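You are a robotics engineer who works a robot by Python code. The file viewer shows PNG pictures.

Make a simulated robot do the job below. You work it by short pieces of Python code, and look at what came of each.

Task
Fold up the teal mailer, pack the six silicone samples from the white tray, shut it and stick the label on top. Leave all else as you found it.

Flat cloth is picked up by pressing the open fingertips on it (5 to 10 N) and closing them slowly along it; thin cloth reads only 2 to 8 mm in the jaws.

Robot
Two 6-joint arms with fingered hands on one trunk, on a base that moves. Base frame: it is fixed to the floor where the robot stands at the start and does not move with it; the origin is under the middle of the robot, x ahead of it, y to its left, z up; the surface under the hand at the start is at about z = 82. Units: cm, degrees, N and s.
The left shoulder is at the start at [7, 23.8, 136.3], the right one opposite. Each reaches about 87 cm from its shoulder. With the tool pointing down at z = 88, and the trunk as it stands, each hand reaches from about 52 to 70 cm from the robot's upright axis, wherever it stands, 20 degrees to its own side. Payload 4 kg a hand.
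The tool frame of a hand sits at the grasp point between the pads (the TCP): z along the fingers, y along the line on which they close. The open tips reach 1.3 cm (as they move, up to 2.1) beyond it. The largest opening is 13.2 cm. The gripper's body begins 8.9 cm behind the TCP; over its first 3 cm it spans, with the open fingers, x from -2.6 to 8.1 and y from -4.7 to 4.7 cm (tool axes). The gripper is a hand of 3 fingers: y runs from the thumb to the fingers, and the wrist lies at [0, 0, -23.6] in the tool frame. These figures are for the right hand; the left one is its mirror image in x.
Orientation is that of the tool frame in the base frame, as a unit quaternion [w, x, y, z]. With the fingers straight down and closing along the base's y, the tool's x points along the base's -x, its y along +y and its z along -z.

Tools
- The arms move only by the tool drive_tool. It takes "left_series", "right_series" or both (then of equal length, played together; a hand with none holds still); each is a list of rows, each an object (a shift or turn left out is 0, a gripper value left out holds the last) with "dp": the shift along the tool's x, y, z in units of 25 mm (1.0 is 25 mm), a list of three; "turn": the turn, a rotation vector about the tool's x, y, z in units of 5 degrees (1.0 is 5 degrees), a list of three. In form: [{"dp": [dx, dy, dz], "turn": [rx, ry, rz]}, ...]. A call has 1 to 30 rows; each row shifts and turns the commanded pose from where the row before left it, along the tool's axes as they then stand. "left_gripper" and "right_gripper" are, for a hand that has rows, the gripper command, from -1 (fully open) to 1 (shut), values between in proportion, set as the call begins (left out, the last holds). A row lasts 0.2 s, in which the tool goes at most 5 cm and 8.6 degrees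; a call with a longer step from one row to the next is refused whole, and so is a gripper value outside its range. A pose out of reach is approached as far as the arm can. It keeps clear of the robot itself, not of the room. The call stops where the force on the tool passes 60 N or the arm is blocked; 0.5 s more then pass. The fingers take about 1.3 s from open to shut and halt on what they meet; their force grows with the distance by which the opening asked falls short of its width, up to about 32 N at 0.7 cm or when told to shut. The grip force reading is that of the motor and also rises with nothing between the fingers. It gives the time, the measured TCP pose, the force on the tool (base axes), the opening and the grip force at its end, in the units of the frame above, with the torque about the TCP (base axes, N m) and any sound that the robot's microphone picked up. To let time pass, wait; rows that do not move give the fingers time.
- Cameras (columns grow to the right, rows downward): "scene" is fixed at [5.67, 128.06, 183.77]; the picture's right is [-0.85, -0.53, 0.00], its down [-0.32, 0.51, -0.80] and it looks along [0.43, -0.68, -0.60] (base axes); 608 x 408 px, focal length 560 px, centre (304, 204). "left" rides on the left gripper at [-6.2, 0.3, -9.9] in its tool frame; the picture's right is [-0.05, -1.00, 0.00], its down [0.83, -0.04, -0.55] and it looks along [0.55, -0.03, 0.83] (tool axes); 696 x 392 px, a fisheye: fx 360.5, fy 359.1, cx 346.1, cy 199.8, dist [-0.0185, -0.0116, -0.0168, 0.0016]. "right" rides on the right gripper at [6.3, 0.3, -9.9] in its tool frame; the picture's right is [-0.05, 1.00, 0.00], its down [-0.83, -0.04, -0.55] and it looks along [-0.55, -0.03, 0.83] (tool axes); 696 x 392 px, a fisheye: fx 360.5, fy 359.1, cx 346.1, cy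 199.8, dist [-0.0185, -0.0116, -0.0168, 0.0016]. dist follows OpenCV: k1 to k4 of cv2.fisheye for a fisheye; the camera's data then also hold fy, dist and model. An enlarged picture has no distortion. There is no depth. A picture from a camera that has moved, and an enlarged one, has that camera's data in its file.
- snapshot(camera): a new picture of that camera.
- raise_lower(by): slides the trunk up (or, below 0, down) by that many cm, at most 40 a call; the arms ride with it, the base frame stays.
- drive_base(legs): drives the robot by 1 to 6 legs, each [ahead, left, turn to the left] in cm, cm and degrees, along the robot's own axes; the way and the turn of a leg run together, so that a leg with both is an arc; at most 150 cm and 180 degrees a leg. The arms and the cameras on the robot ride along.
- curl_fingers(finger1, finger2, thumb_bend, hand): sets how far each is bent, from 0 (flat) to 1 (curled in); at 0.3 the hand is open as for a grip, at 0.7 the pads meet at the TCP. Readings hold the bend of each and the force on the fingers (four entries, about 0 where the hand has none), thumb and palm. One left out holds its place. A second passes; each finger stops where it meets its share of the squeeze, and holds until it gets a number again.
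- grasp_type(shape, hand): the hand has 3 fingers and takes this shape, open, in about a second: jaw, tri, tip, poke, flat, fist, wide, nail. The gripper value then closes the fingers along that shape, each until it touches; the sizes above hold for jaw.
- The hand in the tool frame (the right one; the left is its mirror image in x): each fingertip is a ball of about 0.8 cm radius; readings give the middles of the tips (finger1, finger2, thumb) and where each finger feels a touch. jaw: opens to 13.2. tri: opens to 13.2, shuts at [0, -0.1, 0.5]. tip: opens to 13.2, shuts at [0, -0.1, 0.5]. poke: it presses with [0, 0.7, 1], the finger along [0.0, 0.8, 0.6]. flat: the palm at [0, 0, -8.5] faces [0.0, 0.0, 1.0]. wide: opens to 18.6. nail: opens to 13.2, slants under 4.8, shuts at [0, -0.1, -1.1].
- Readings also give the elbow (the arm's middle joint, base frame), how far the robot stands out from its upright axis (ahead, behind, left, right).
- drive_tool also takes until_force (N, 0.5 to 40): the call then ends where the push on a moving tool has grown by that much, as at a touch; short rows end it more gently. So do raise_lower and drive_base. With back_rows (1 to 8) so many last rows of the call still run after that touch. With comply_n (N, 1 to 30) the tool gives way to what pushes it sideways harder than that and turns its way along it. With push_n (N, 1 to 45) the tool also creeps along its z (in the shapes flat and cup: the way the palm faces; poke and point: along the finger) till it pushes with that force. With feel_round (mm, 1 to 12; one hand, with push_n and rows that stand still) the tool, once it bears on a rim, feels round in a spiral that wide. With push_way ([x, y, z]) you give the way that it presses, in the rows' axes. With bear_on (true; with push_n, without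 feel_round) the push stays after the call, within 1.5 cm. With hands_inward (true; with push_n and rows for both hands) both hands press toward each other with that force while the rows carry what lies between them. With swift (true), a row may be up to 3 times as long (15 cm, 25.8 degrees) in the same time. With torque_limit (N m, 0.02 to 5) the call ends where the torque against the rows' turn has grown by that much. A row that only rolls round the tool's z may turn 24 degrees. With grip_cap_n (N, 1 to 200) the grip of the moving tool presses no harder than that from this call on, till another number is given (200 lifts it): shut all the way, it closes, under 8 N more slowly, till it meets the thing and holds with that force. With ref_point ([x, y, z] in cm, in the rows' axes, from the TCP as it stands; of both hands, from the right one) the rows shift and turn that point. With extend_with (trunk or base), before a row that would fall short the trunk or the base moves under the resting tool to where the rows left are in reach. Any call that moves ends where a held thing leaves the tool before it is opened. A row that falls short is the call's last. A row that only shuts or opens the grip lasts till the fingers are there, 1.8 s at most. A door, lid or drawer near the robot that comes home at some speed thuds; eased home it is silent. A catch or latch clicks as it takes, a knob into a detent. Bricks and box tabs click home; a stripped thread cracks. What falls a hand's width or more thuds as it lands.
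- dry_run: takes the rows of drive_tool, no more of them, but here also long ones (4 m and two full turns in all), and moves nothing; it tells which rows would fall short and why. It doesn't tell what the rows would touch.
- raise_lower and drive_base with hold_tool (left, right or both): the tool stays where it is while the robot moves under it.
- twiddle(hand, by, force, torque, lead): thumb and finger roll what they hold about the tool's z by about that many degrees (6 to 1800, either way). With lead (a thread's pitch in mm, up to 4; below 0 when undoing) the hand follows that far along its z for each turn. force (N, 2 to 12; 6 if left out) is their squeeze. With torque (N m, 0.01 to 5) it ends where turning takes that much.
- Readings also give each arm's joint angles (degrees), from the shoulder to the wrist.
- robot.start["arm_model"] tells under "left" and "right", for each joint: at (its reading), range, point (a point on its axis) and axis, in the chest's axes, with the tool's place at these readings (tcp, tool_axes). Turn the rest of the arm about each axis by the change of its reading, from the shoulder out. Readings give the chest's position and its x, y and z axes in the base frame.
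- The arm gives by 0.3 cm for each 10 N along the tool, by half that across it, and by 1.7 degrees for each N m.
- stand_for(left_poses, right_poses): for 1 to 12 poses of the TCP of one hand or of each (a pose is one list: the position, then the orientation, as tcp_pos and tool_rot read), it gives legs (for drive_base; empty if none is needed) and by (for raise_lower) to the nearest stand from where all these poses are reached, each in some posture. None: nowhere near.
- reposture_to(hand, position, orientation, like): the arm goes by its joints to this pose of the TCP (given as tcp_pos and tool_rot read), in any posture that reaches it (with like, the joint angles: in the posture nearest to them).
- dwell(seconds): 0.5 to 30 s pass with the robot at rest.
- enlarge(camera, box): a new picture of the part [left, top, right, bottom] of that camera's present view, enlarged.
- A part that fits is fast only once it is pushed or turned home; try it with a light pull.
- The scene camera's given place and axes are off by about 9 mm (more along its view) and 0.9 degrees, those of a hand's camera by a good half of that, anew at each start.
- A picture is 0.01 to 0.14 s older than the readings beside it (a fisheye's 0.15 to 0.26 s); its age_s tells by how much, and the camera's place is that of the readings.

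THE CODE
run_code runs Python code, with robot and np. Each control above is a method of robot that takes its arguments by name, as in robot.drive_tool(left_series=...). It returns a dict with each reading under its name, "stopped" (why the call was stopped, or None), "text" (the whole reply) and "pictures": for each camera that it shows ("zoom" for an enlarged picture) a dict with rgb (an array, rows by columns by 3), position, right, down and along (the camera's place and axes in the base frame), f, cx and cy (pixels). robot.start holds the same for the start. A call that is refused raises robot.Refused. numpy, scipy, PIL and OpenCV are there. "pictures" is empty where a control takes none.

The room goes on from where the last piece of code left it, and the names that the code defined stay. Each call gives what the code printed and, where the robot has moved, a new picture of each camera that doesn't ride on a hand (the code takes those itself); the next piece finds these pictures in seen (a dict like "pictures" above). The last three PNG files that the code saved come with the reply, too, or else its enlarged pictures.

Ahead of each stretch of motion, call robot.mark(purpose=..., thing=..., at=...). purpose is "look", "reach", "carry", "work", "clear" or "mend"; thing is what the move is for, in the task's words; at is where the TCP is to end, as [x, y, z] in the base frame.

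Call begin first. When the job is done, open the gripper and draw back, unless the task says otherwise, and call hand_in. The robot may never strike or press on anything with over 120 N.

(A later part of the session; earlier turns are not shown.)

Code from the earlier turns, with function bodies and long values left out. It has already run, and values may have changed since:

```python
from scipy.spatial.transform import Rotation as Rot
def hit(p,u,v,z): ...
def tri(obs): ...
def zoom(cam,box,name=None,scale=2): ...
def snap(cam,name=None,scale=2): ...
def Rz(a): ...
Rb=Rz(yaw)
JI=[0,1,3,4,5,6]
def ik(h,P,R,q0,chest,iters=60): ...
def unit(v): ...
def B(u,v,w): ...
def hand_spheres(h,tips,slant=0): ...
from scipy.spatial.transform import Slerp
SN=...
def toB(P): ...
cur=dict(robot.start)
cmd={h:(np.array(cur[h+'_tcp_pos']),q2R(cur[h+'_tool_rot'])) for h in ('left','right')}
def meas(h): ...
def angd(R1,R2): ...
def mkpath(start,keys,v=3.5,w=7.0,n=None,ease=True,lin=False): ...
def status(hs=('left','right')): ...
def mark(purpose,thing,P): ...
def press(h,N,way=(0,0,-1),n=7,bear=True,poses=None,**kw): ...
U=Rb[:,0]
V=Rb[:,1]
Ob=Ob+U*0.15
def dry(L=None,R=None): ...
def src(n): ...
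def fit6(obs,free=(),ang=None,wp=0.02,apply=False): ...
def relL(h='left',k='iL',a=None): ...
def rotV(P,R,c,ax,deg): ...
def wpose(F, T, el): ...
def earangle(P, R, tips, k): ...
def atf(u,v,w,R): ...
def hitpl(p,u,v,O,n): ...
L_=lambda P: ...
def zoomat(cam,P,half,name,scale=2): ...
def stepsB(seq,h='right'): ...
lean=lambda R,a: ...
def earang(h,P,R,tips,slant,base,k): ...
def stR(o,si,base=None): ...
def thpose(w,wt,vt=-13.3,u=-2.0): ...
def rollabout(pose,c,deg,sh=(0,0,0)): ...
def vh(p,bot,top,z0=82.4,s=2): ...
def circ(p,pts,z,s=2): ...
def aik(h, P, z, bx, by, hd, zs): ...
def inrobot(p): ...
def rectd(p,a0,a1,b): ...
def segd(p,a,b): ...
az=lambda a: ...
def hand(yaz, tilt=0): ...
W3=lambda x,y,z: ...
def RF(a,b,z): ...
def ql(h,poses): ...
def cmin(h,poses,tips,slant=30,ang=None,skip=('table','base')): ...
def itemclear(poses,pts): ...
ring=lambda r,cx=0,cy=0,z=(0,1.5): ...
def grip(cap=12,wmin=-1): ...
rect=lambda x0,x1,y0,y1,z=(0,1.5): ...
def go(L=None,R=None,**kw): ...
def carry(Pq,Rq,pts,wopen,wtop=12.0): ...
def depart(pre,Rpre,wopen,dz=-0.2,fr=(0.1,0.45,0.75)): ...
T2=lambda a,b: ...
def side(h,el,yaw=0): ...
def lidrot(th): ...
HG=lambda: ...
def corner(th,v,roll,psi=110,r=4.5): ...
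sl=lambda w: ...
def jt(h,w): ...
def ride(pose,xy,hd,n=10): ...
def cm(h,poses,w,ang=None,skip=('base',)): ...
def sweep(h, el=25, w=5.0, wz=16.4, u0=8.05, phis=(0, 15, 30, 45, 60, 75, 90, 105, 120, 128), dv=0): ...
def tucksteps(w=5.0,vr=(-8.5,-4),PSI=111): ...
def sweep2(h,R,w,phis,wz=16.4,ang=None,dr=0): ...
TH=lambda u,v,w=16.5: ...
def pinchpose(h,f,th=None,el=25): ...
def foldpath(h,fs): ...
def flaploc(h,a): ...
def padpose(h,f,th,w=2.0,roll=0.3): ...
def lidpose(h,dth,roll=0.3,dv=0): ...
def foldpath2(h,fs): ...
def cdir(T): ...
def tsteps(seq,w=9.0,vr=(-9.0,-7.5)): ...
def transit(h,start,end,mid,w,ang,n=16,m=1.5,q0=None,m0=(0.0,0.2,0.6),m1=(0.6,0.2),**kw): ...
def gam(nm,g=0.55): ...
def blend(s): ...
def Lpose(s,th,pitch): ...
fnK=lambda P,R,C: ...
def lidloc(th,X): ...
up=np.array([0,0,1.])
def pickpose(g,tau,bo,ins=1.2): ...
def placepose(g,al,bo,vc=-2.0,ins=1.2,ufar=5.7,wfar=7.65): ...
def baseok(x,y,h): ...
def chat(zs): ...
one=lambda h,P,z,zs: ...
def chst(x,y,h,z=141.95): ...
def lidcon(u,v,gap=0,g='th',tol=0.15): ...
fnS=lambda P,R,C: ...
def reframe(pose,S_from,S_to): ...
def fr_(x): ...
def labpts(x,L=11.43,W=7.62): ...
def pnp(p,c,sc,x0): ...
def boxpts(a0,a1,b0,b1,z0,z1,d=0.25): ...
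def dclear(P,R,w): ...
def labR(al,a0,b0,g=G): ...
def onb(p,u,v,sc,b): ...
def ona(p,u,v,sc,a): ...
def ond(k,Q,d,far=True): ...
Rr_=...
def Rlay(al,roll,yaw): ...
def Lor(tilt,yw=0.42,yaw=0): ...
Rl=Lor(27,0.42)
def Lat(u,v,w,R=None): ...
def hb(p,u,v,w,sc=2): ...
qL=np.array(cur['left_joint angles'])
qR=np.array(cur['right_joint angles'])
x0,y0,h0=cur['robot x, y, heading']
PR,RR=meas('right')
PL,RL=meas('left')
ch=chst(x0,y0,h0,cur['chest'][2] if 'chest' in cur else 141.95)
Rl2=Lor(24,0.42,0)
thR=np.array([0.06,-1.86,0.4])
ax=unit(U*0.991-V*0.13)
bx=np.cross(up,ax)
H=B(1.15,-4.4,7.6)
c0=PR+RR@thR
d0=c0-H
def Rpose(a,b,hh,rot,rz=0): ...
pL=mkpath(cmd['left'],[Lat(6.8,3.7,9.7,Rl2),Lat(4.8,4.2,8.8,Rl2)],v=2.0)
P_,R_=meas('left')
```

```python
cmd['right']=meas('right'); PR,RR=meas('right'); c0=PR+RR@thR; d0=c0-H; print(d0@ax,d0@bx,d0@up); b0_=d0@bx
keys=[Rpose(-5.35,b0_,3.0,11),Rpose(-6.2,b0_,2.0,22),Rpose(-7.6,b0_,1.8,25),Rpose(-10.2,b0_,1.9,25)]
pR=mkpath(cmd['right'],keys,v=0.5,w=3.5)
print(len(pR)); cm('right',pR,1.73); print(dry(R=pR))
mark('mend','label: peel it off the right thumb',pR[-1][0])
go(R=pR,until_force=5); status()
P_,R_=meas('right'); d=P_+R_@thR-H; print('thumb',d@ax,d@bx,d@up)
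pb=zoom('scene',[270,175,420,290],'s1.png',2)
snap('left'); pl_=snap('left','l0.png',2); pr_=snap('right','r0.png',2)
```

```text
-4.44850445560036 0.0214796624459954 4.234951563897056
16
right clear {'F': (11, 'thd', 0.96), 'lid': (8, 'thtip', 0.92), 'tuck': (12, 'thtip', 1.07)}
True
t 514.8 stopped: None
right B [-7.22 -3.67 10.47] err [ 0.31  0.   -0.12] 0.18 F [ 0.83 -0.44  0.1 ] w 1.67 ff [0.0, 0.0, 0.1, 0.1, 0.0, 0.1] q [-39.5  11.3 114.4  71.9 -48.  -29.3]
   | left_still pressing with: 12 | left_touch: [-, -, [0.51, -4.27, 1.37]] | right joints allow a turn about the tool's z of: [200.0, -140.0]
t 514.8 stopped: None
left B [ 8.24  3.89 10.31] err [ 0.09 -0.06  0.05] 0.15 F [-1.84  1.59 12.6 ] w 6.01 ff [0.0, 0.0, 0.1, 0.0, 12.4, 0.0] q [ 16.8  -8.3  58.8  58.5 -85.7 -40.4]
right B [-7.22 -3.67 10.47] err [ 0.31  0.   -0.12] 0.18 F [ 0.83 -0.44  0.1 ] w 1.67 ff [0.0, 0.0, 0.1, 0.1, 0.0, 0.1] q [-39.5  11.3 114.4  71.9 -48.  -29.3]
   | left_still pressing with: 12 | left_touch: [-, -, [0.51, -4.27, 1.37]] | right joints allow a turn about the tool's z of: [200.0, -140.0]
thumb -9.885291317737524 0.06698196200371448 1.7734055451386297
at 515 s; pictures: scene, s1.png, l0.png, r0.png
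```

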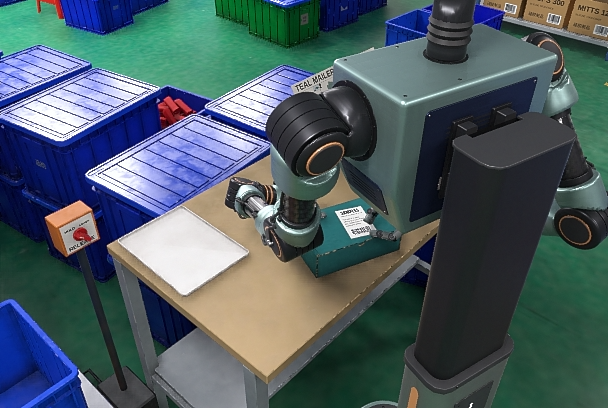

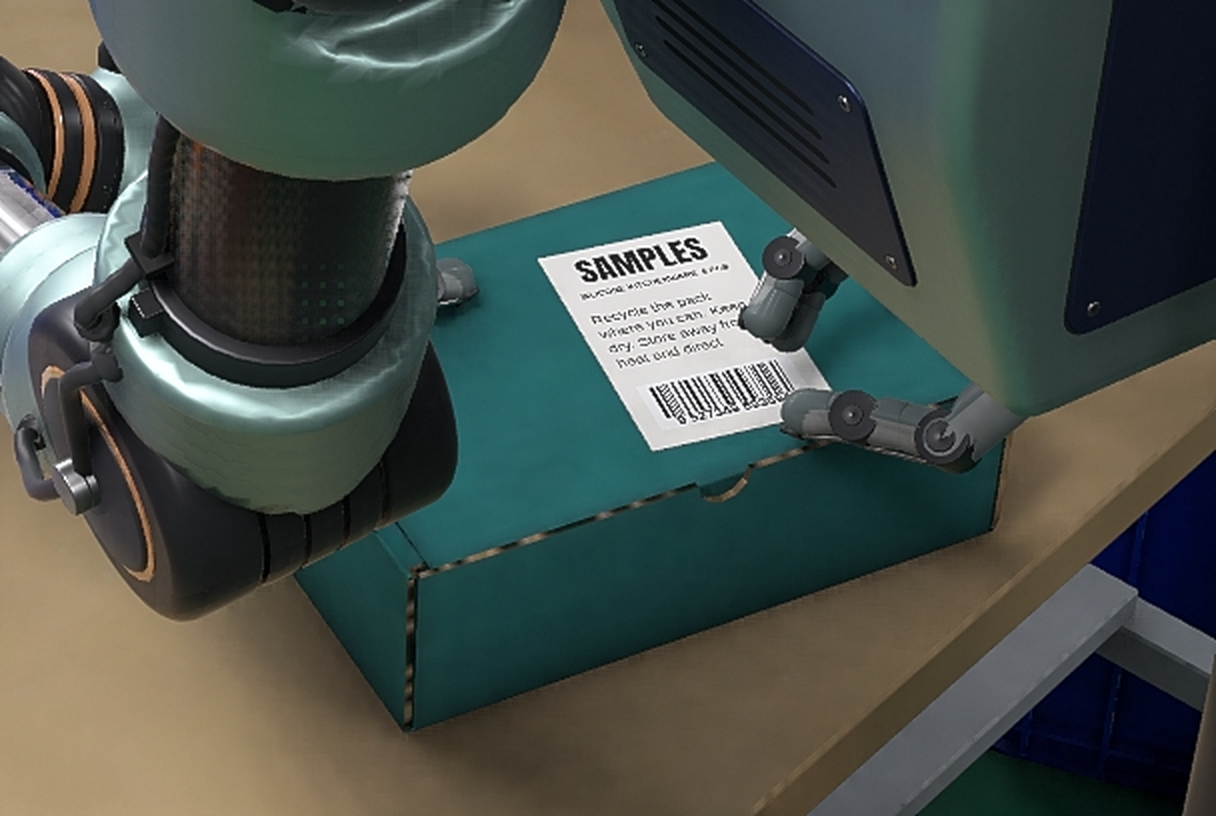

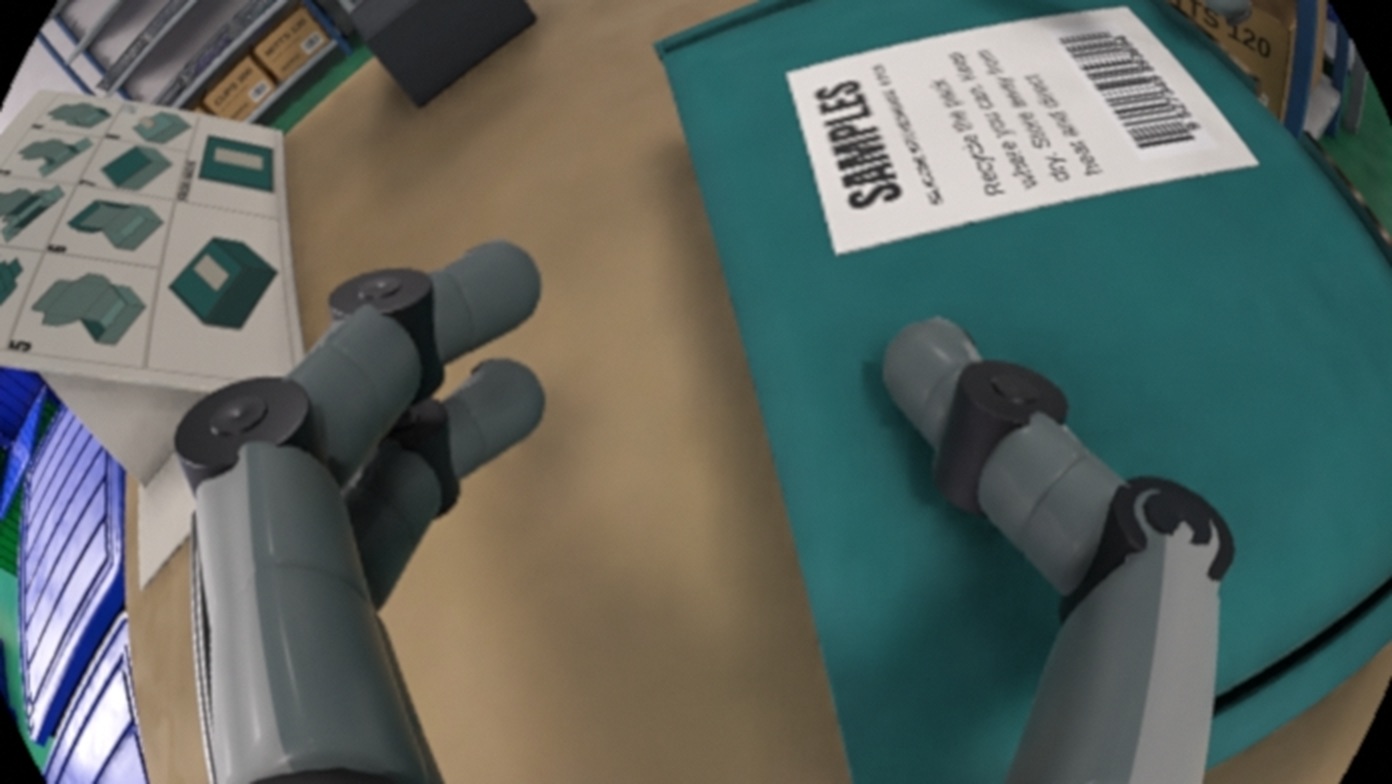

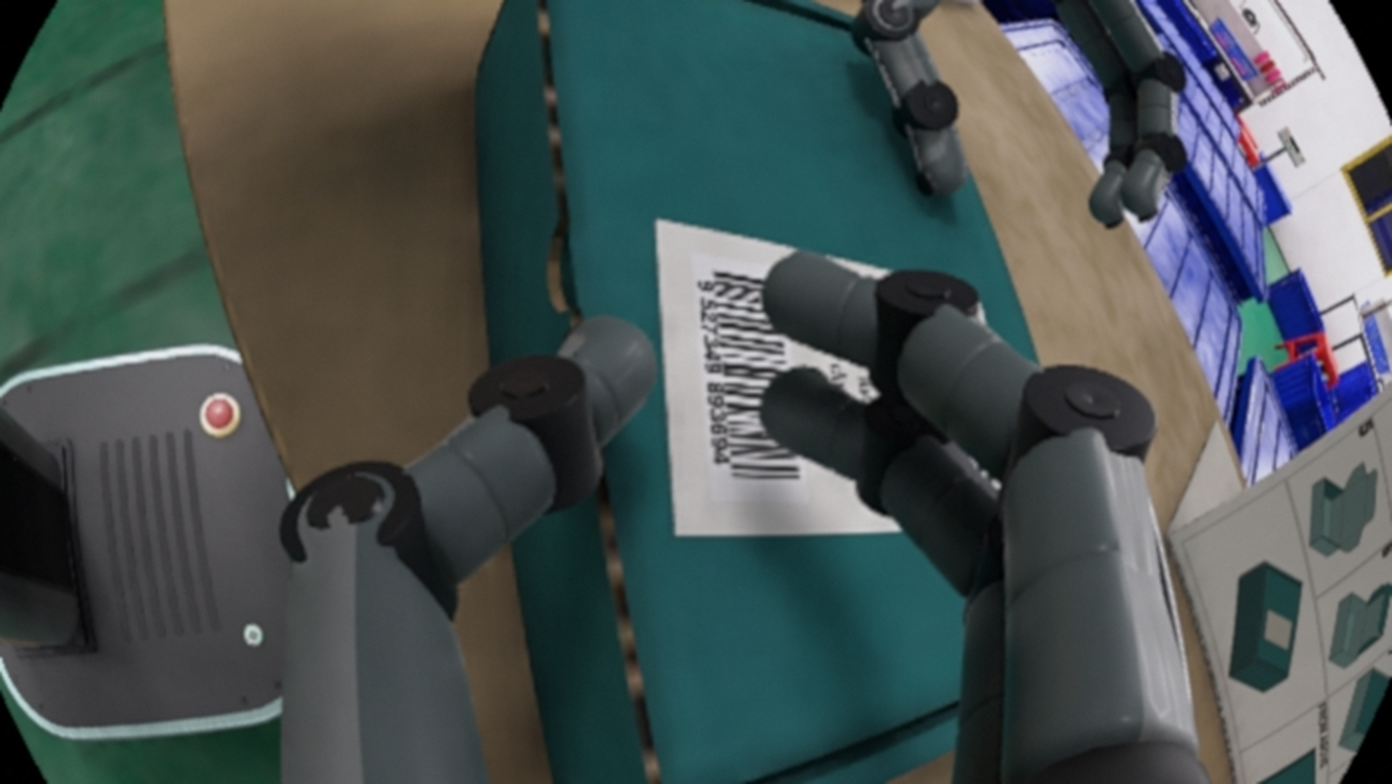

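```python
for nme,o in dict(nearL=[(pb,326,225.5),(pl_,629,81.5),(pr_,328.2,109.8)],nearR=[(pl_,563.5,3.5),(pr_,337.8,267.5)],farL=[(pb,269,129),(pl_,418.5,126.5)],farR=[(pb,360,111),(pl_,393,36.5)]).items():
    X,res=tri(o); print(nme,toB(X),np.round(res,2),[toB(hit(p,u,v,Ob[2]+(7.45 if 'near' in nme else 7.7))).round(2) for p,u,v in o])
def lidw(u): return 7.68+(u-4.8)*0.027
CL=B(-0.6,-2.95,0)   # label's middle
def Rrub(a,b,lift=0.0,R_=None):
    R_=Rr_ if R_ is None else R_
    X=CL+ax*a+bx*b; X=X+up*(lidw(toB(X)[0])+0.87+lift)
    return X-R_@thR,R_
Rr_=Rpose(0,0,0,28)[1]
qR=np.array(cur['right_joint angles'])
for a,b in ((4.3,1.9),(0,1.9),(-4.4,1.9),(-4.4,-1.9),(4.3,-1.9)):
    P_,R_=Rrub(a,b); print(a,b,toB(P_+R_@thR).round(2),ik('right',P_,R_,qR,ch)[0][JI].round(1),'f1',toB(P_+R_@np.array(jt('right',1.7)[0])).round(1),'f2',toB(P_+R_@np.array(jt('right',1.7)[1])).round(1))
    S=hand_spheres('right',jt('right',1.7),sl(1.7)); C=P_+S[:,:3]@R_.T; hgt=C[:,2]-Ob[2]-S[:,3]
    o=np.argsort(hgt)[:5]; print('    lowest',[(SN[i],round(hgt[i],2)) for i in o])
```

```text
nearL [-5.71  1.55  7.34] [0.08 0.05 0.1 ] [array([-5.93,  1.65,  7.45]), array([-5.65,  1.66,  7.45]), array([-5.67,  1.48,  7.45])]
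nearR [-6.72 -5.92  7.34] [0.08 0.08] [array([-6.63, -5.67,  7.45]), array([-6.71, -5.98,  7.45])]
farL [5.42 0.03 7.69] [0.02 0.02] [array([5.43, 0.01, 7.7 ]), array([5.42, 0.07, 7.7 ])]
farR [ 4.45 -7.51  7.6 ] [0.02 0.02] [array([ 4.32, -7.41,  7.7 ]), array([ 4.47, -7.39,  7.7 ])]
4.3 1.9 [ 3.91 -1.63  8.53] [-14.9   7.8  98.3  64.1 -57.3 -18.8] f1 [ 6.7 -1.4 10.9] f2 [ 7.4 -2.9  9.2]
    lowest [('thtip', np.float64(7.74)), ('thd', np.float64(7.81)), ('thd', np.float64(7.88)), ('thDIP', np.float64(7.95)), ('thm', np.float64(8.21))]
0 1.9 [-0.35 -1.07  8.41] [-22.2   6.7 103.8  63.6 -56.  -20.2] f1 [ 2.5 -0.8 10.8] f2 [ 3.1 -2.3  9.1]
    lowest [('thtip', np.float64(7.63)), ('thd', np.float64(7.7)), ('thd', np.float64(7.77)), ('thDIP', np.float64(7.84)), ('thm', np.float64(8.1))]
-4.4 1.9 [-4.72 -0.49  8.29] [-29.5   5.1 108.4  63.5 -54.5 -23. ] f1 [-1.9 -0.2 10.7] f2 [-1.3 -1.8  8.9]
    lowest [('thtip', np.float64(7.51)), ('thd', np.float64(7.58)), ('thd', np.float64(7.65)), ('thDIP', np.float64(7.72)), ('thm', np.float64(7.98))]
-4.4 -1.9 [-5.21 -4.26  8.28] [-31.2  13.7 108.4  72.  -51.1 -23.6] f1 [-2.4 -4.  10.7] f2 [-1.8 -5.5  8.9]
    lowest [('thtip', np.float64(7.5)), ('thd', np.float64(7.57)), ('thd', np.float64(7.64)), ('thDIP', np.float64(7.71)), ('thm', np.float64(7.97))]
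4.3 -1.9 [ 3.42 -5.39  8.51] [-16.4  14.9  98.2  71.7 -55.5 -19.9] f1 [ 6.2 -5.1 10.9] f2 [ 6.9 -6.7  9.2]
    lowest [('thtip', np.float64(7.73)), ('thd', np.float64(7.8)), ('thd', np.float64(7.87)), ('thDIP', np.float64(7.94)), ('thm', np.float64(8.2))]
at 515 s; pictures: none, as the robot has not moved
```

```python
CL=B(-0.64,-2.96,0)
Rr_=Rot.from_rotvec(np.radians(-10)*ax).as_matrix()@Rpose(0,0,0,27)[1]
print((Rb.T@Rr_).round(2))
for a,b in ((4.3,2.1),(-4.5,2.1),(-4.5,-2.1),(4.3,-2.1)):
    P_,R_=Rrub(a,b); S=hand_spheres('right',jt('right',1.7),sl(1.7)); C=P_+S[:,:3]@R_.T; hgt=C[:,2]-Ob[2]-S[:,3]; o=np.argsort(hgt)[:7]
    print(a,b,ik('right',P_,R_,qR,ch)[0][JI].round(1),[(SN[i],round(float(hgt[i]),2)) for i in o])
Rmid=Slerp([0,1],Rot.from_matrix([cmd['right'][1],Rr_]))(0.6).as_matrix()
pR=mkpath(cmd['right'],[Rrub(-1.5,0.9,1.5,Rmid),Rrub(3.6,2.0,1.0),Rrub(4.3,2.1,0.25)],v=1.8,w=4)
cm('right',pR,1.7); ok=dry(R=pR); print(len(pR),ok)
```

```text
[[-0.26  0.88  0.4 ]
 [ 0.76 -0.07  0.65]
 [ 0.6   0.47 -0.65]]
4.3 2.1 [-15.1   2.9 104.5  46.  -62.  -12.1] [('thtip', 7.75), ('thd', 7.91), ('thd', 8.06), ('thDIP', 8.22), ('f2tip', 8.56), ('thm', 8.59), ('thm', 8.97)]
-4.5 2.1 [-30.3  -1.5 114.7  44.3 -59.4 -17.3] [('thtip', 7.52), ('thd', 7.67), ('thd', 7.83), ('thDIP', 7.98), ('f2tip', 8.32), ('thm', 8.36), ('thm', 8.74)]
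-4.5 -2.1 [-32.2   9.5 115.3  52.9 -55.  -14.7] [('thtip', 7.5), ('thd', 7.66), ('thd', 7.81), ('thDIP', 7.97), ('f2tip', 8.31), ('thm', 8.34), ('thm', 8.72)]
4.3 -2.1 [-16.9  11.7 105.   54.1 -59.3 -11.4] [('thtip', 7.74), ('thd', 7.89), ('thd', 8.05), ('thDIP', 8.2), ('f2tip', 8.54), ('thm', 8.58), ('thm', 8.96)]
right clear {'F': (0, 'thtip', 1.11), 'lid': (8, 'thtip', 0.12), 'tuck': (0, 'thtip', 1.24), 'K': (8, 'f2tip', 1.09)}
9 True
at 515 s; pictures: scene
```

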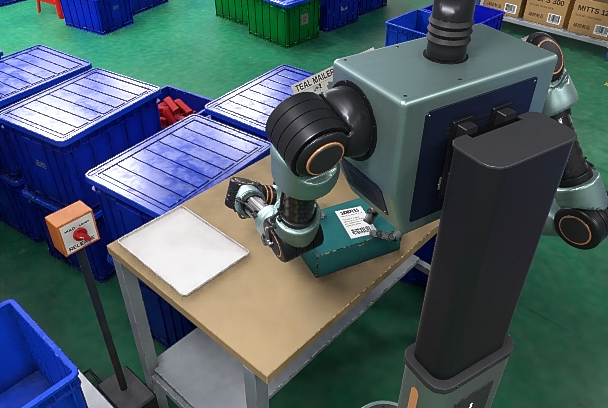

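```python
mark('reach','label',pR[-1][0])
go(R=pR); status(('right',))
def thb():
    P_,R_=meas('right'); X=P_+R_@np.array(cur['right_fingertips'][2]); d=X-CL; return np.round([d@ax,d@bx,toB(X)[2]],2)
print('thumb',thb())
if not cur['stopped']:
    s0=cmd['right']
    poses=[s0]*4+mkpath(s0,[Rrub(-4.5,2.1,0.25)],v=0.8)
    mark('work','label: rub it down',poses[-1][0])
    press('right',7,bear=False,poses=poses); status(); print('thumb',thb())
pb=zoom('scene',[270,175,420,290],'s1.png',2)
snap('left'); pl_=snap('left','l0.png',2)
```

```text
t 517.2 stopped: None
right B [ 5.73 -1.88  9.86] err [ 0.34 -0.01 -0.01] 0.25 F [0.02 1.17 0.1 ] w 1.69 ff [0.0, 0.1, 0.0, 0.0, 0.7, 0.0] q [-15.5   3.1 105.3  46.2 -62.3 -12.2]
   | left_still pressing with: 12 | left_touch: [-, -, [0.46, -4.29, 1.45]] | right_touch: [-, -, [-0.42, -1.98, 1.5]] | right joints allow a turn about the tool's z of: [180.0, -160.0]
t 517.2 stopped: None
right B [ 5.73 -1.88  9.86] err [ 0.34 -0.01 -0.01] 0.25 F [0.02 1.17 0.1 ] w 1.69 ff [0.0, 0.1, 0.0, 0.0, 0.7, 0.0] q [-15.5   3.1 105.3  46.2 -62.3 -12.2]
   | left_still pressing with: 12 | left_touch: [-, -, [0.46, -4.29, 1.45]] | right_touch: [-, -, [-0.42, -1.98, 1.5]] | right joints allow a turn about the tool's z of: [180.0, -160.0]
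thumb [4.79 2.14 8.8 ]
t 521.1 stopped: None
right B [-2.84 -0.85  9.62] err [ 0.5  -0.12 -0.02] 0.47 F [ 2.52 -0.16  6.6 ] w 1.66 ff [0.1, 0.0, 0.0, 0.1, 6.8, 0.1] q [-30.6  -1.  115.3  44.9 -59.3 -17.5]
   | left_still pressing with: 12 | left_touch: [-, -, [0.47, -4.31, 1.44]] | right_touch: [-, -, [-0.54, -2.03, 1.57]] | right joints allow a turn about the tool's z of: [190.0, -150.0]
t 521.1 stopped: None
left B [ 8.24  3.91 10.3 ] err [ 0.1  -0.05  0.04] 0.15 F [-2.61  0.11 12.6 ] w 5.98 ff [0.1, 0.0, 0.0, 0.1, 12.1, 0.0] q [ 16.8  -8.3  58.8  58.5 -85.7 -40.5]
right B [-2.84 -0.85  9.62] err [0. 0. 0.] 0.0 F [ 2.52 -0.16  6.6 ] w 1.66 ff [0.1, 0.0, 0.0, 0.1, 6.8, 0.1] q [-30.6  -1.  115.3  44.9 -59.3 -17.5]
   | left_still pressing with: 12 | left_touch: [-, -, [0.47, -4.31, 1.44]] | right_touch: [-, -, [-0.54, -2.03, 1.57]] | right joints allow a turn about the tool's z of: [190.0, -150.0]
thumb [-3.95  2.07  8.32]
at 521 s; pictures: scene, s1.png, l0.png
```

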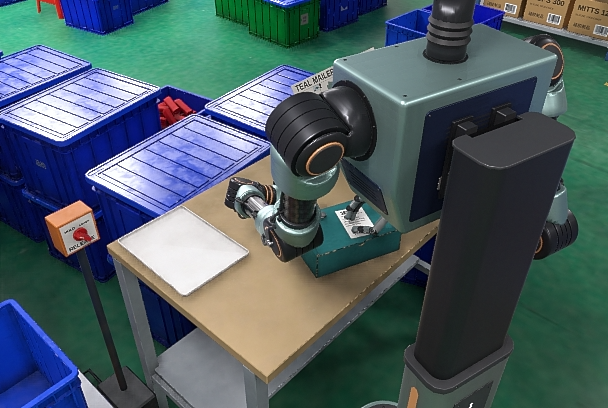

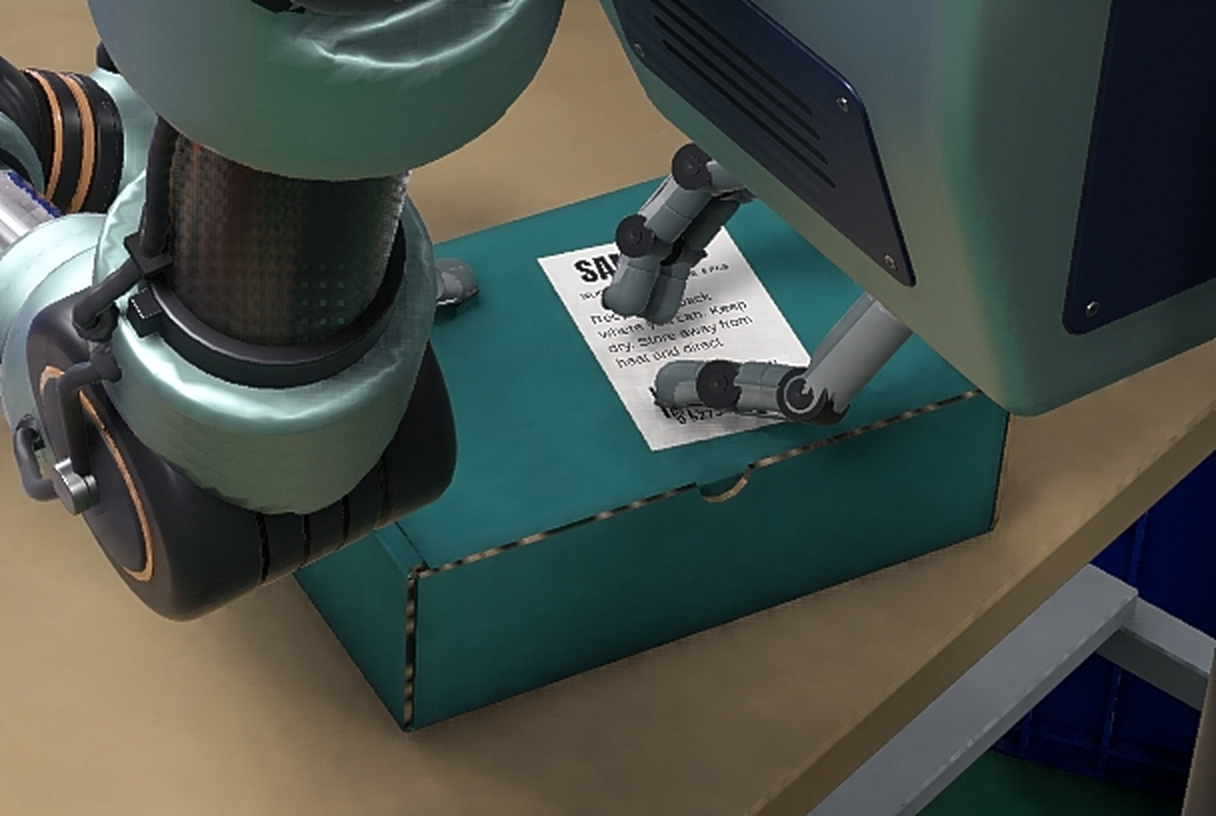

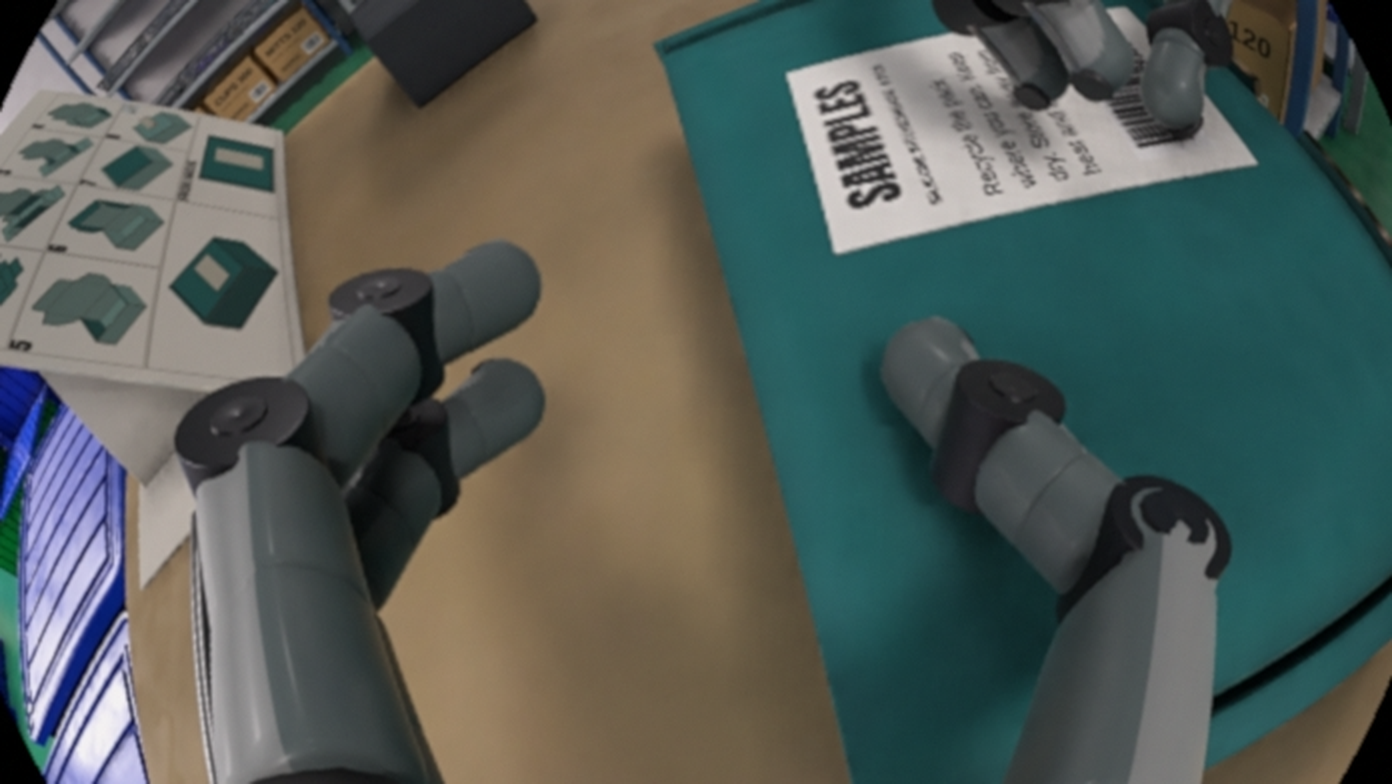

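```python
s0=cmd['right']; Rc=s0[1]
t0=thb(); lf=toB(s0[0]+Rc@thR)[2]-toB(Rrub(t0[0],t0[1],0,Rc)[0]+Rc@thR)[2]; print(lf)
keys=[Rrub(-4.65,1.7,lf,Rc),Rrub(-4.8,0,lf,Rc),Rrub(-4.75,-1.9,lf,Rc),Rrub(-3.8,-2.3,lf,Rc),Rrub(4.2,-2.3,lf,Rc)]
poses=mkpath(s0,keys,v=0.75); print(len(poses))
mark('work','label: rub it down',poses[-1][0])
press('right',7,bear=False,poses=poses); status(); print('thumb',thb())
pb=zoom('scene',[270,175,420,290],'s1.png',2)
snap('left'); pl_=snap('left','l0.png',2); pr_=snap('right','r0.png',2)
```

```text
0.20402512705911136
20
t 525.6 stopped: None
right B [ 4.46 -6.27  9.62] err [-0.25 -0.05 -0.2 ] 0.73 F [-3.22 -0.02  7.7 ] w 1.85 ff [0.0, 0.1, 0.1, 0.0, 8.2, 0.1] q [-18.5  12.6 106.4  55.1 -58.9 -11.8]
   | left_still pressing with: 12 | left_touch: [-, -, [0.54, -4.23, 1.43]] | right_touch: [-, -, [-0.44, -1.92, 1.41]] | right joints allow a turn about the tool's z of: [180.0, -160.0]
t 525.6 stopped: None
left B [ 8.22  3.94 10.31] err [ 0.08 -0.01  0.05] 0.22 F [-1.54  1.07 12.2 ] w 5.95 ff [0.1, 0.1, 0.0, 0.1, 12.1, 0.1] q [ 16.8  -8.3  58.8  58.5 -85.6 -40.6]
right B [ 4.46 -6.27  9.62] err [0. 0. 0.] 0.0 F [-3.22 -0.02  7.7 ] w 1.85 ff [0.0, 0.1, 0.1, 0.0, 8.2, 0.1] q [-18.5  12.6 106.4  55.1 -58.9 -11.8]
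   | left_still pressing with: 12 | left_touch: [-, -, [0.54, -4.23, 1.43]] | right_touch: [-, -, [-0.44, -1.92, 1.41]] | right joints allow a turn about the tool's z of: [180.0, -160.0]
thumb [ 4.06 -2.39  8.56]
at 526 s; pictures: scene, s1.png, l0.png, r0.png
```

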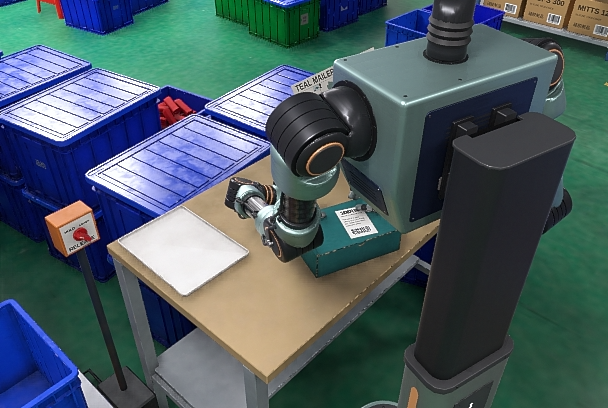

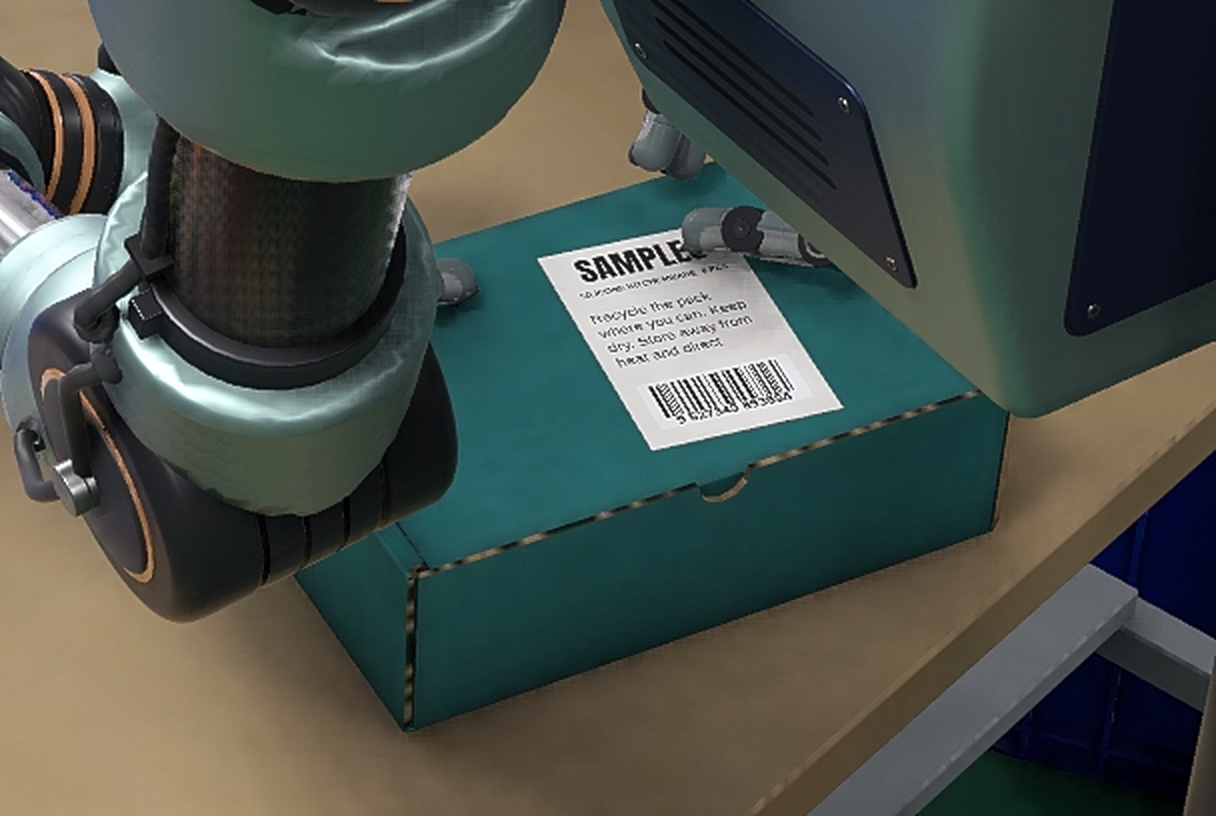

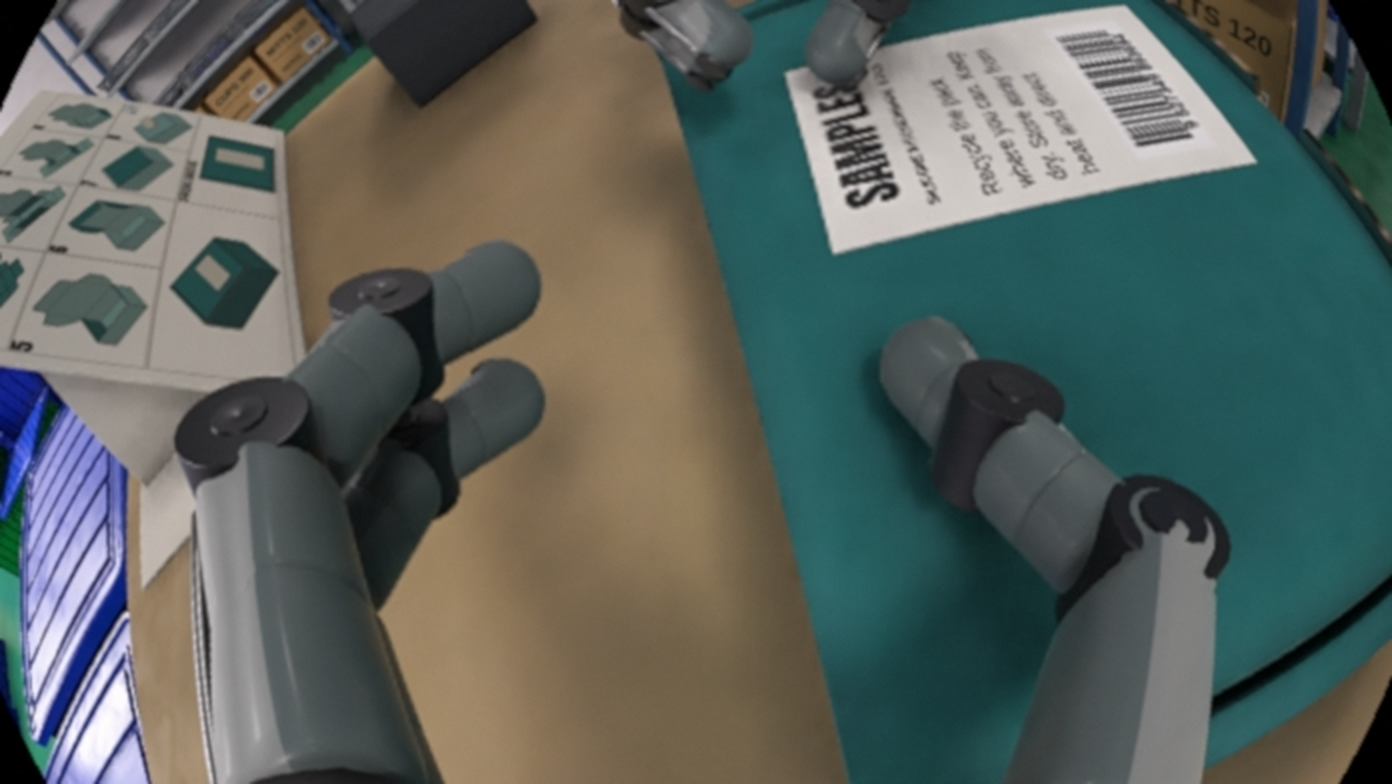

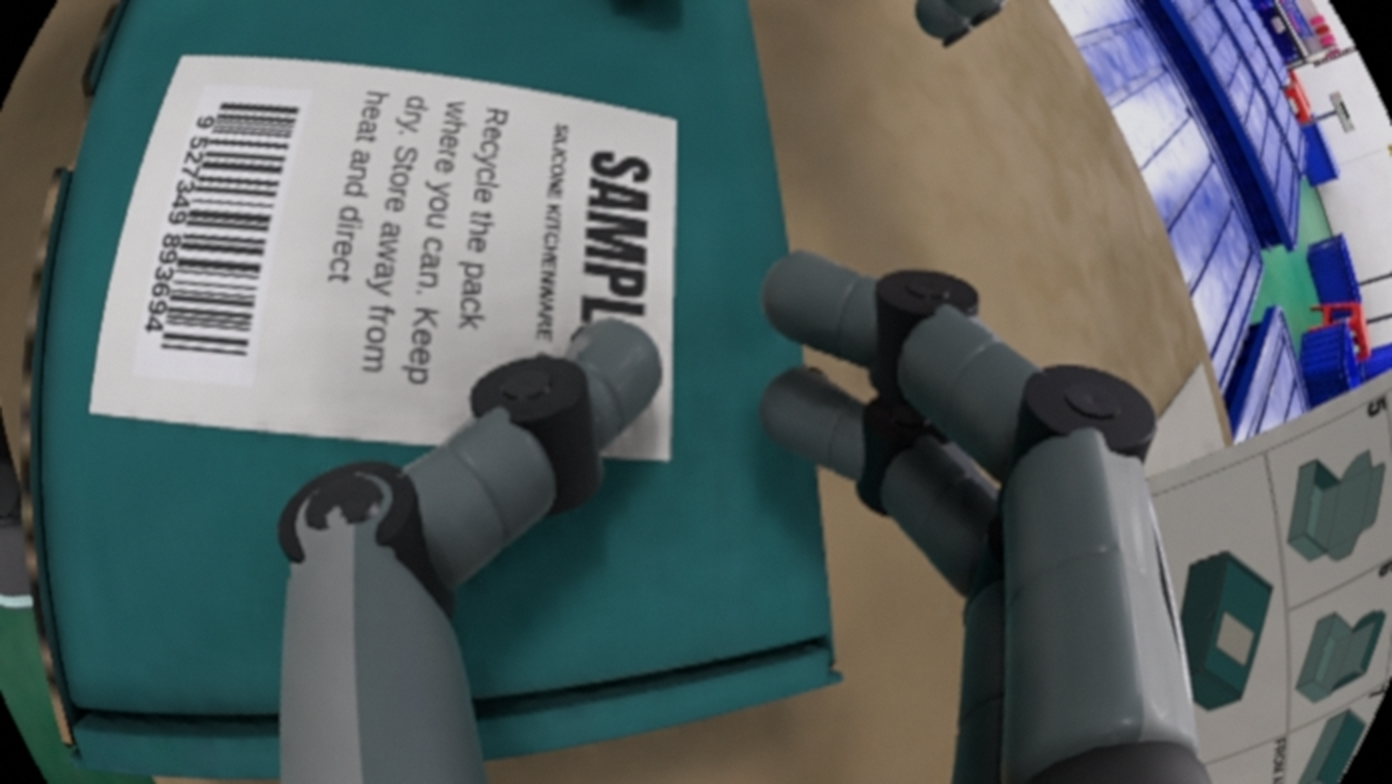

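```python
s0=cmd['right']; Rc=s0[1]
t0=thb(); lf=toB(s0[0]+Rc@thR)[2]-toB(Rrub(t0[0],t0[1],0,Rc)[0]+Rc@thR)[2]
keys=[Rrub(4.0,-0.8,lf,Rc),Rrub(3.0,-0.1,lf,Rc),Rrub(-3.9,-0.1,lf,Rc)]
poses=mkpath(s0,keys,v=0.8); print(len(poses))
mark('work','label: rub it down',poses[-1][0])
press('right',7,bear=False,poses=poses); status(); print('thumb',thb())
qR=np.array(cur['right_joint angles']); qL=np.array(cur['left_joint angles'])
P0,R0=cmd['right']; P1,R1=cmd['left']
kR=[(P0+up*2.5,R0),(P0+up*8-V*3,R0),(P0+up*13-V*11+U*1,R0)]
kL=[(P1+up*2.5,R1),(P1+up*8+V*3,R1),(P1+up*13+V*10,R1)]
pR=mkpath(cmd['right'],kR,n=11); pL=mkpath(cmd['left'],kL,n=11)
for h,p,q in (('right',pR,qR),('left',pL,qL)):
    print(h,[ik(h,*p[i],q,ch)[0][JI].round(0) for i in (2,5,8,10)])
wR=np.clip(1.7+np.arange(11)*1.9,1.7,13.2); wL=np.clip(6+np.arange(11)*1.9,6,13.2)
cm('right',pR,wR); cm('left',pL,wL)
print(dry(L=pL,R=pR))
```

```text
14
t 528.8 stopped: None
right B [-2.71 -2.85  9.57] err [0.32 0.13 0.16] 0.63 F [1.87 0.16 7.1 ] w 1.89 ff [0.1, 0.1, 0.0, 0.0, 7.3, 0.0] q [-30.8   4.3 115.1  49.1 -57.3 -16. ]
   | left_still pressing with: 12 | left_touch: [-, -, [0.52, -4.36, 1.38]] | right_touch: [-, -, [-0.56, -1.97, 1.43]] | right joints allow a turn about the tool's z of: [180.0, -150.0]
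t 528.8 stopped: None
left B [ 8.25  3.95 10.31] err [ 0.11 -0.01  0.05] 0.28 F [-3.48 -0.17 12.1 ] w 5.95 ff [0.0, 0.0, 0.1, 0.1, 12.3, 0.0] q [ 16.8  -8.3  58.7  58.5 -85.7 -40.5]
right B [-2.71 -2.85  9.57] err [0. 0. 0.] 0.0 F [1.87 0.16 7.1 ] w 1.89 ff [0.1, 0.1, 0.0, 0.0, 7.3, 0.0] q [-30.8   4.3 115.1  49.1 -57.3 -16. ]
   | left_still pressing with: 12 | left_touch: [-, -, [0.52, -4.36, 1.38]] | right_touch: [-, -, [-0.56, -1.97, 1.43]] | right joints allow a turn about the tool's z of: [180.0, -150.0]
thumb [-3.5   0.04  8.45]
right [array([-31.,   7., 123.,  47., -62.,  -8.]), array([-33.,  24., 131.,  54., -57.,   5.]), array([-38.,  55., 133.,  66., -36.,  19.]), array([-45.,  77., 132.,  68., -17.,  29.])]
left [array([ 16.,  -9.,  68.,  58., -90., -34.]), array([ 15.,  -5.,  78.,  62., -96., -26.]), array([ 16.,   1.,  83.,  68., -99., -21.]), array([  16.,    4.,   84.,   71., -100.,  -20.])]
right clear {'F': (0, 'thm', 1.86), 'lid': (0, 'thtip', 0.84), 'tuck': (0, 'thDIP', 1.95)}
left clear {'lid': (0, 'thtip', 0.65)}
True
at 529 s; pictures: scene
```

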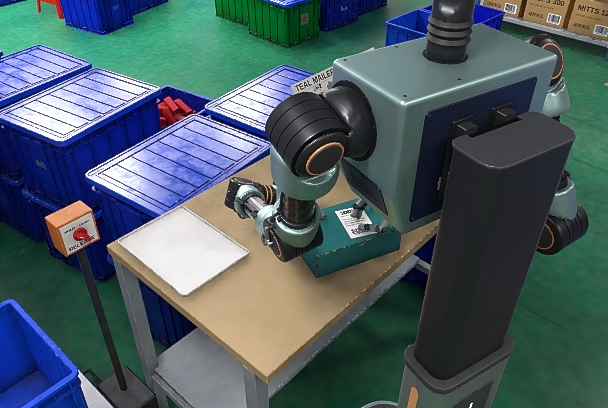

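```python
for du,dv,dw,rt in ((3,-9,11,20),(4,-8,11,30),(5,-9,11,25),(3,-10,10,35),(6,-8,12,20)):
    R_=Rot.from_rotvec(np.radians(-rt)*U).as_matrix()@R0; P_=P0+U*du+V*dv+up*dw
    print(du,dv,dw,rt,(Rb.T@R_[:,2]).round(2),ik('right',P_,R_,qR,ch)[0][JI].round(0),P_.round(1))
print(qR[JI])
```

```text
3 -9 11 20 [ 0.4   0.39 -0.83] [-23.  25. 137.  36. -77.  14.] [ 53.5  14.5 102.7]
4 -8 11 30 [ 0.4   0.24 -0.88] [-18.   2. 137.  13. -94.  -4.] [ 54.8  14.9 102.7]
5 -9 11 25 [ 0.4   0.32 -0.86] [-17.  16. 135.  27. -87.   7.] [ 55.2  13.5 102.7]
3 -10 10 35 [ 0.4   0.17 -0.9 ] [-20.   2. 138.   9. -93.  -6.] [ 53.   13.7 101.7]
6 -8 12 20 [ 0.4   0.39 -0.83] [-16.  19. 134.  34. -84.  11.] [ 56.6  13.9 103.7]
[-30.8   4.3 115.1  49.1 -57.3 -16. ]
at 529 s; pictures: none, as the robot has not moved
```

```python
Rx=lambda rt: Rot.from_rotvec(np.radians(-rt)*U).as_matrix()@R0
pR1=mkpath(cmd['right'],[(P0+up*3,Rx(2))],n=3); pL1=mkpath(cmd['left'],[(P1+up*3,R1)],n=3)
pR2=mkpath(pR1[-1],[(P0+up*8+U*2-V*3.5,Rx(12)),(P0+up*12+U*5-V*8.5,Rx(24))],n=8)
pL2=mkpath(pL1[-1],[(P1+up*8+V*3.5,R1),(P1+up*12+V*9,R1)],n=8)
for h,p,q in (('right',pR1+pR2,qR),('left',pL1+pL2,qL)):
    print(h,[ik(h,*p[i],q,ch)[0][JI].round(0) for i in (2,4,6,8,10)])
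cm('right',pR2,np.clip(1.7+np.arange(1,9)*2.2,1.7,13.2)); cm('left',pL2,np.clip(6+np.arange(1,9)*2.2,6,13.2))
if dry(L=pL1+pL2,R=pR1+pR2):
    mark('clear','mailer and label',pR2[-1][0])
    go(L=pL1,R=pR1); status()
    if not cur['stopped']:
        go(L=pL2,R=pR2,lg=-1,rg=-1); status()
pb=zoom('scene',[270,175,420,290],'s1.png',2)
snap('left'); pl_=snap('left','l0.png',2); pr_=snap('right','r0.png',2)
```

```text
right [array([-31.,   3., 121.,  43., -62., -10.]), array([-29.,   5., 127.,  38., -67.,  -5.]), array([-25.,   8., 132.,  33., -76.,   2.]), array([-20.,  13., 136.,  29., -84.,   6.]), array([-17.,  16., 136.,  28., -88.,   8.])]
left [array([ 16.,  -9.,  65.,  58., -89., -36.]), array([ 15.,  -8.,  71.,  59., -92., -32.]), array([ 15.,  -5.,  77.,  62., -95., -27.]), array([ 15.,  -1.,  81.,  67., -98., -23.]), array([ 16.,   2.,  83.,  70., -99., -21.])]
right clear {}
left clear {}
t 530.6 stopped: None
left B [ 8.22  3.9  12.81] err [ 0.07 -0.05 -0.45] 0.86 F [ 0.61 -1.84  0.9 ] w 5.98 ff [0.0, 0.0, 0.0, 0.0, 0.0, 0.1] q [ 14.3  -9.   67.1  57.1 -88.4 -36.1]
right B [-2.93 -2.91 12.28] err [-0.22 -0.06 -0.29] 0.51 F [ 0.99 -0.12 -0.6 ] w 1.79 ff [0.0, 0.0, 0.0, 0.0, 0.0, 0.0] q [-32.2   3.  122.2  43.1 -61.9 -11.2]
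   | left joints allow a turn about the tool's z of: [130.0, -200.0] | right joints allow a turn about the tool's z of: [180.0, -160.0]
t 530.6 stopped: None
left B [ 8.22  3.9  12.81] err [ 0.07 -0.05 -0.45] 0.86 F [ 0.61 -1.84  0.9 ] w 5.98 ff [0.0, 0.0, 0.0, 0.0, 0.0, 0.1] q [ 14.3  -9.   67.1  57.1 -88.4 -36.1]
right B [-2.93 -2.91 12.28] err [-0.22 -0.06 -0.29] 0.51 F [ 0.99 -0.12 -0.6 ] w 1.79 ff [0.0, 0.0, 0.0, 0.0, 0.0, 0.0] q [-32.2   3.  122.2  43.1 -61.9 -11.2]
   | left joints allow a turn about the tool's z of: [130.0, -200.0] | right joints allow a turn about the tool's z of: [180.0, -160.0]
t 532.8 stopped: None
left B [ 8.04 12.8  21.85] err [-0.11 -0.15 -0.41] 0.86 F [-0.7   0.41  0.6 ] w 13.15 ff [0.0, 0.1, 0.0, 0.0, 0.0, 0.0] q [ 13.5   2.3  85.7  69.1 -98.9 -21.6]
right B [  2.22 -11.33  21.2 ] err [-0.07  0.02 -0.37] 0.59 F [-1.28  0.41  0.2 ] w 13.21 ff [0.0, 0.0, 0.0, 0.1, 0.0, 0.0] q [-18.3  15.7 137.2  27.8 -87.9   8.3]
   | left joints allow a turn about the tool's z of: [150.0, -190.0] | right joints allow a turn about the tool's z of: [160.0, -180.0]
t 532.8 stopped: None
left B [ 8.04 12.8  21.85] err [-0.11 -0.15 -0.41] 0.86 F [-0.7   0.41  0.6 ] w 13.15 ff [0.0, 0.1, 0.0, 0.0, 0.0, 0.0] q [ 13.5   2.3  85.7  69.1 -98.9 -21.6]
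right B [  2.22 -11.33  21.2 ] err [-0.07  0.02 -0.37] 0.59 F [-1.28  0.41  0.2 ] w 13.21 ff [0.0, 0.0, 0.0, 0.1, 0.0, 0.0] q [-18.3  15.7 137.2  27.8 -87.9   8.3]
   | left joints allow a turn about the tool's z of: [150.0, -190.0] | right joints allow a turn about the tool's z of: [160.0, -180.0]
at 533 s; pictures: scene, s1.png, l0.png, r0.png
```

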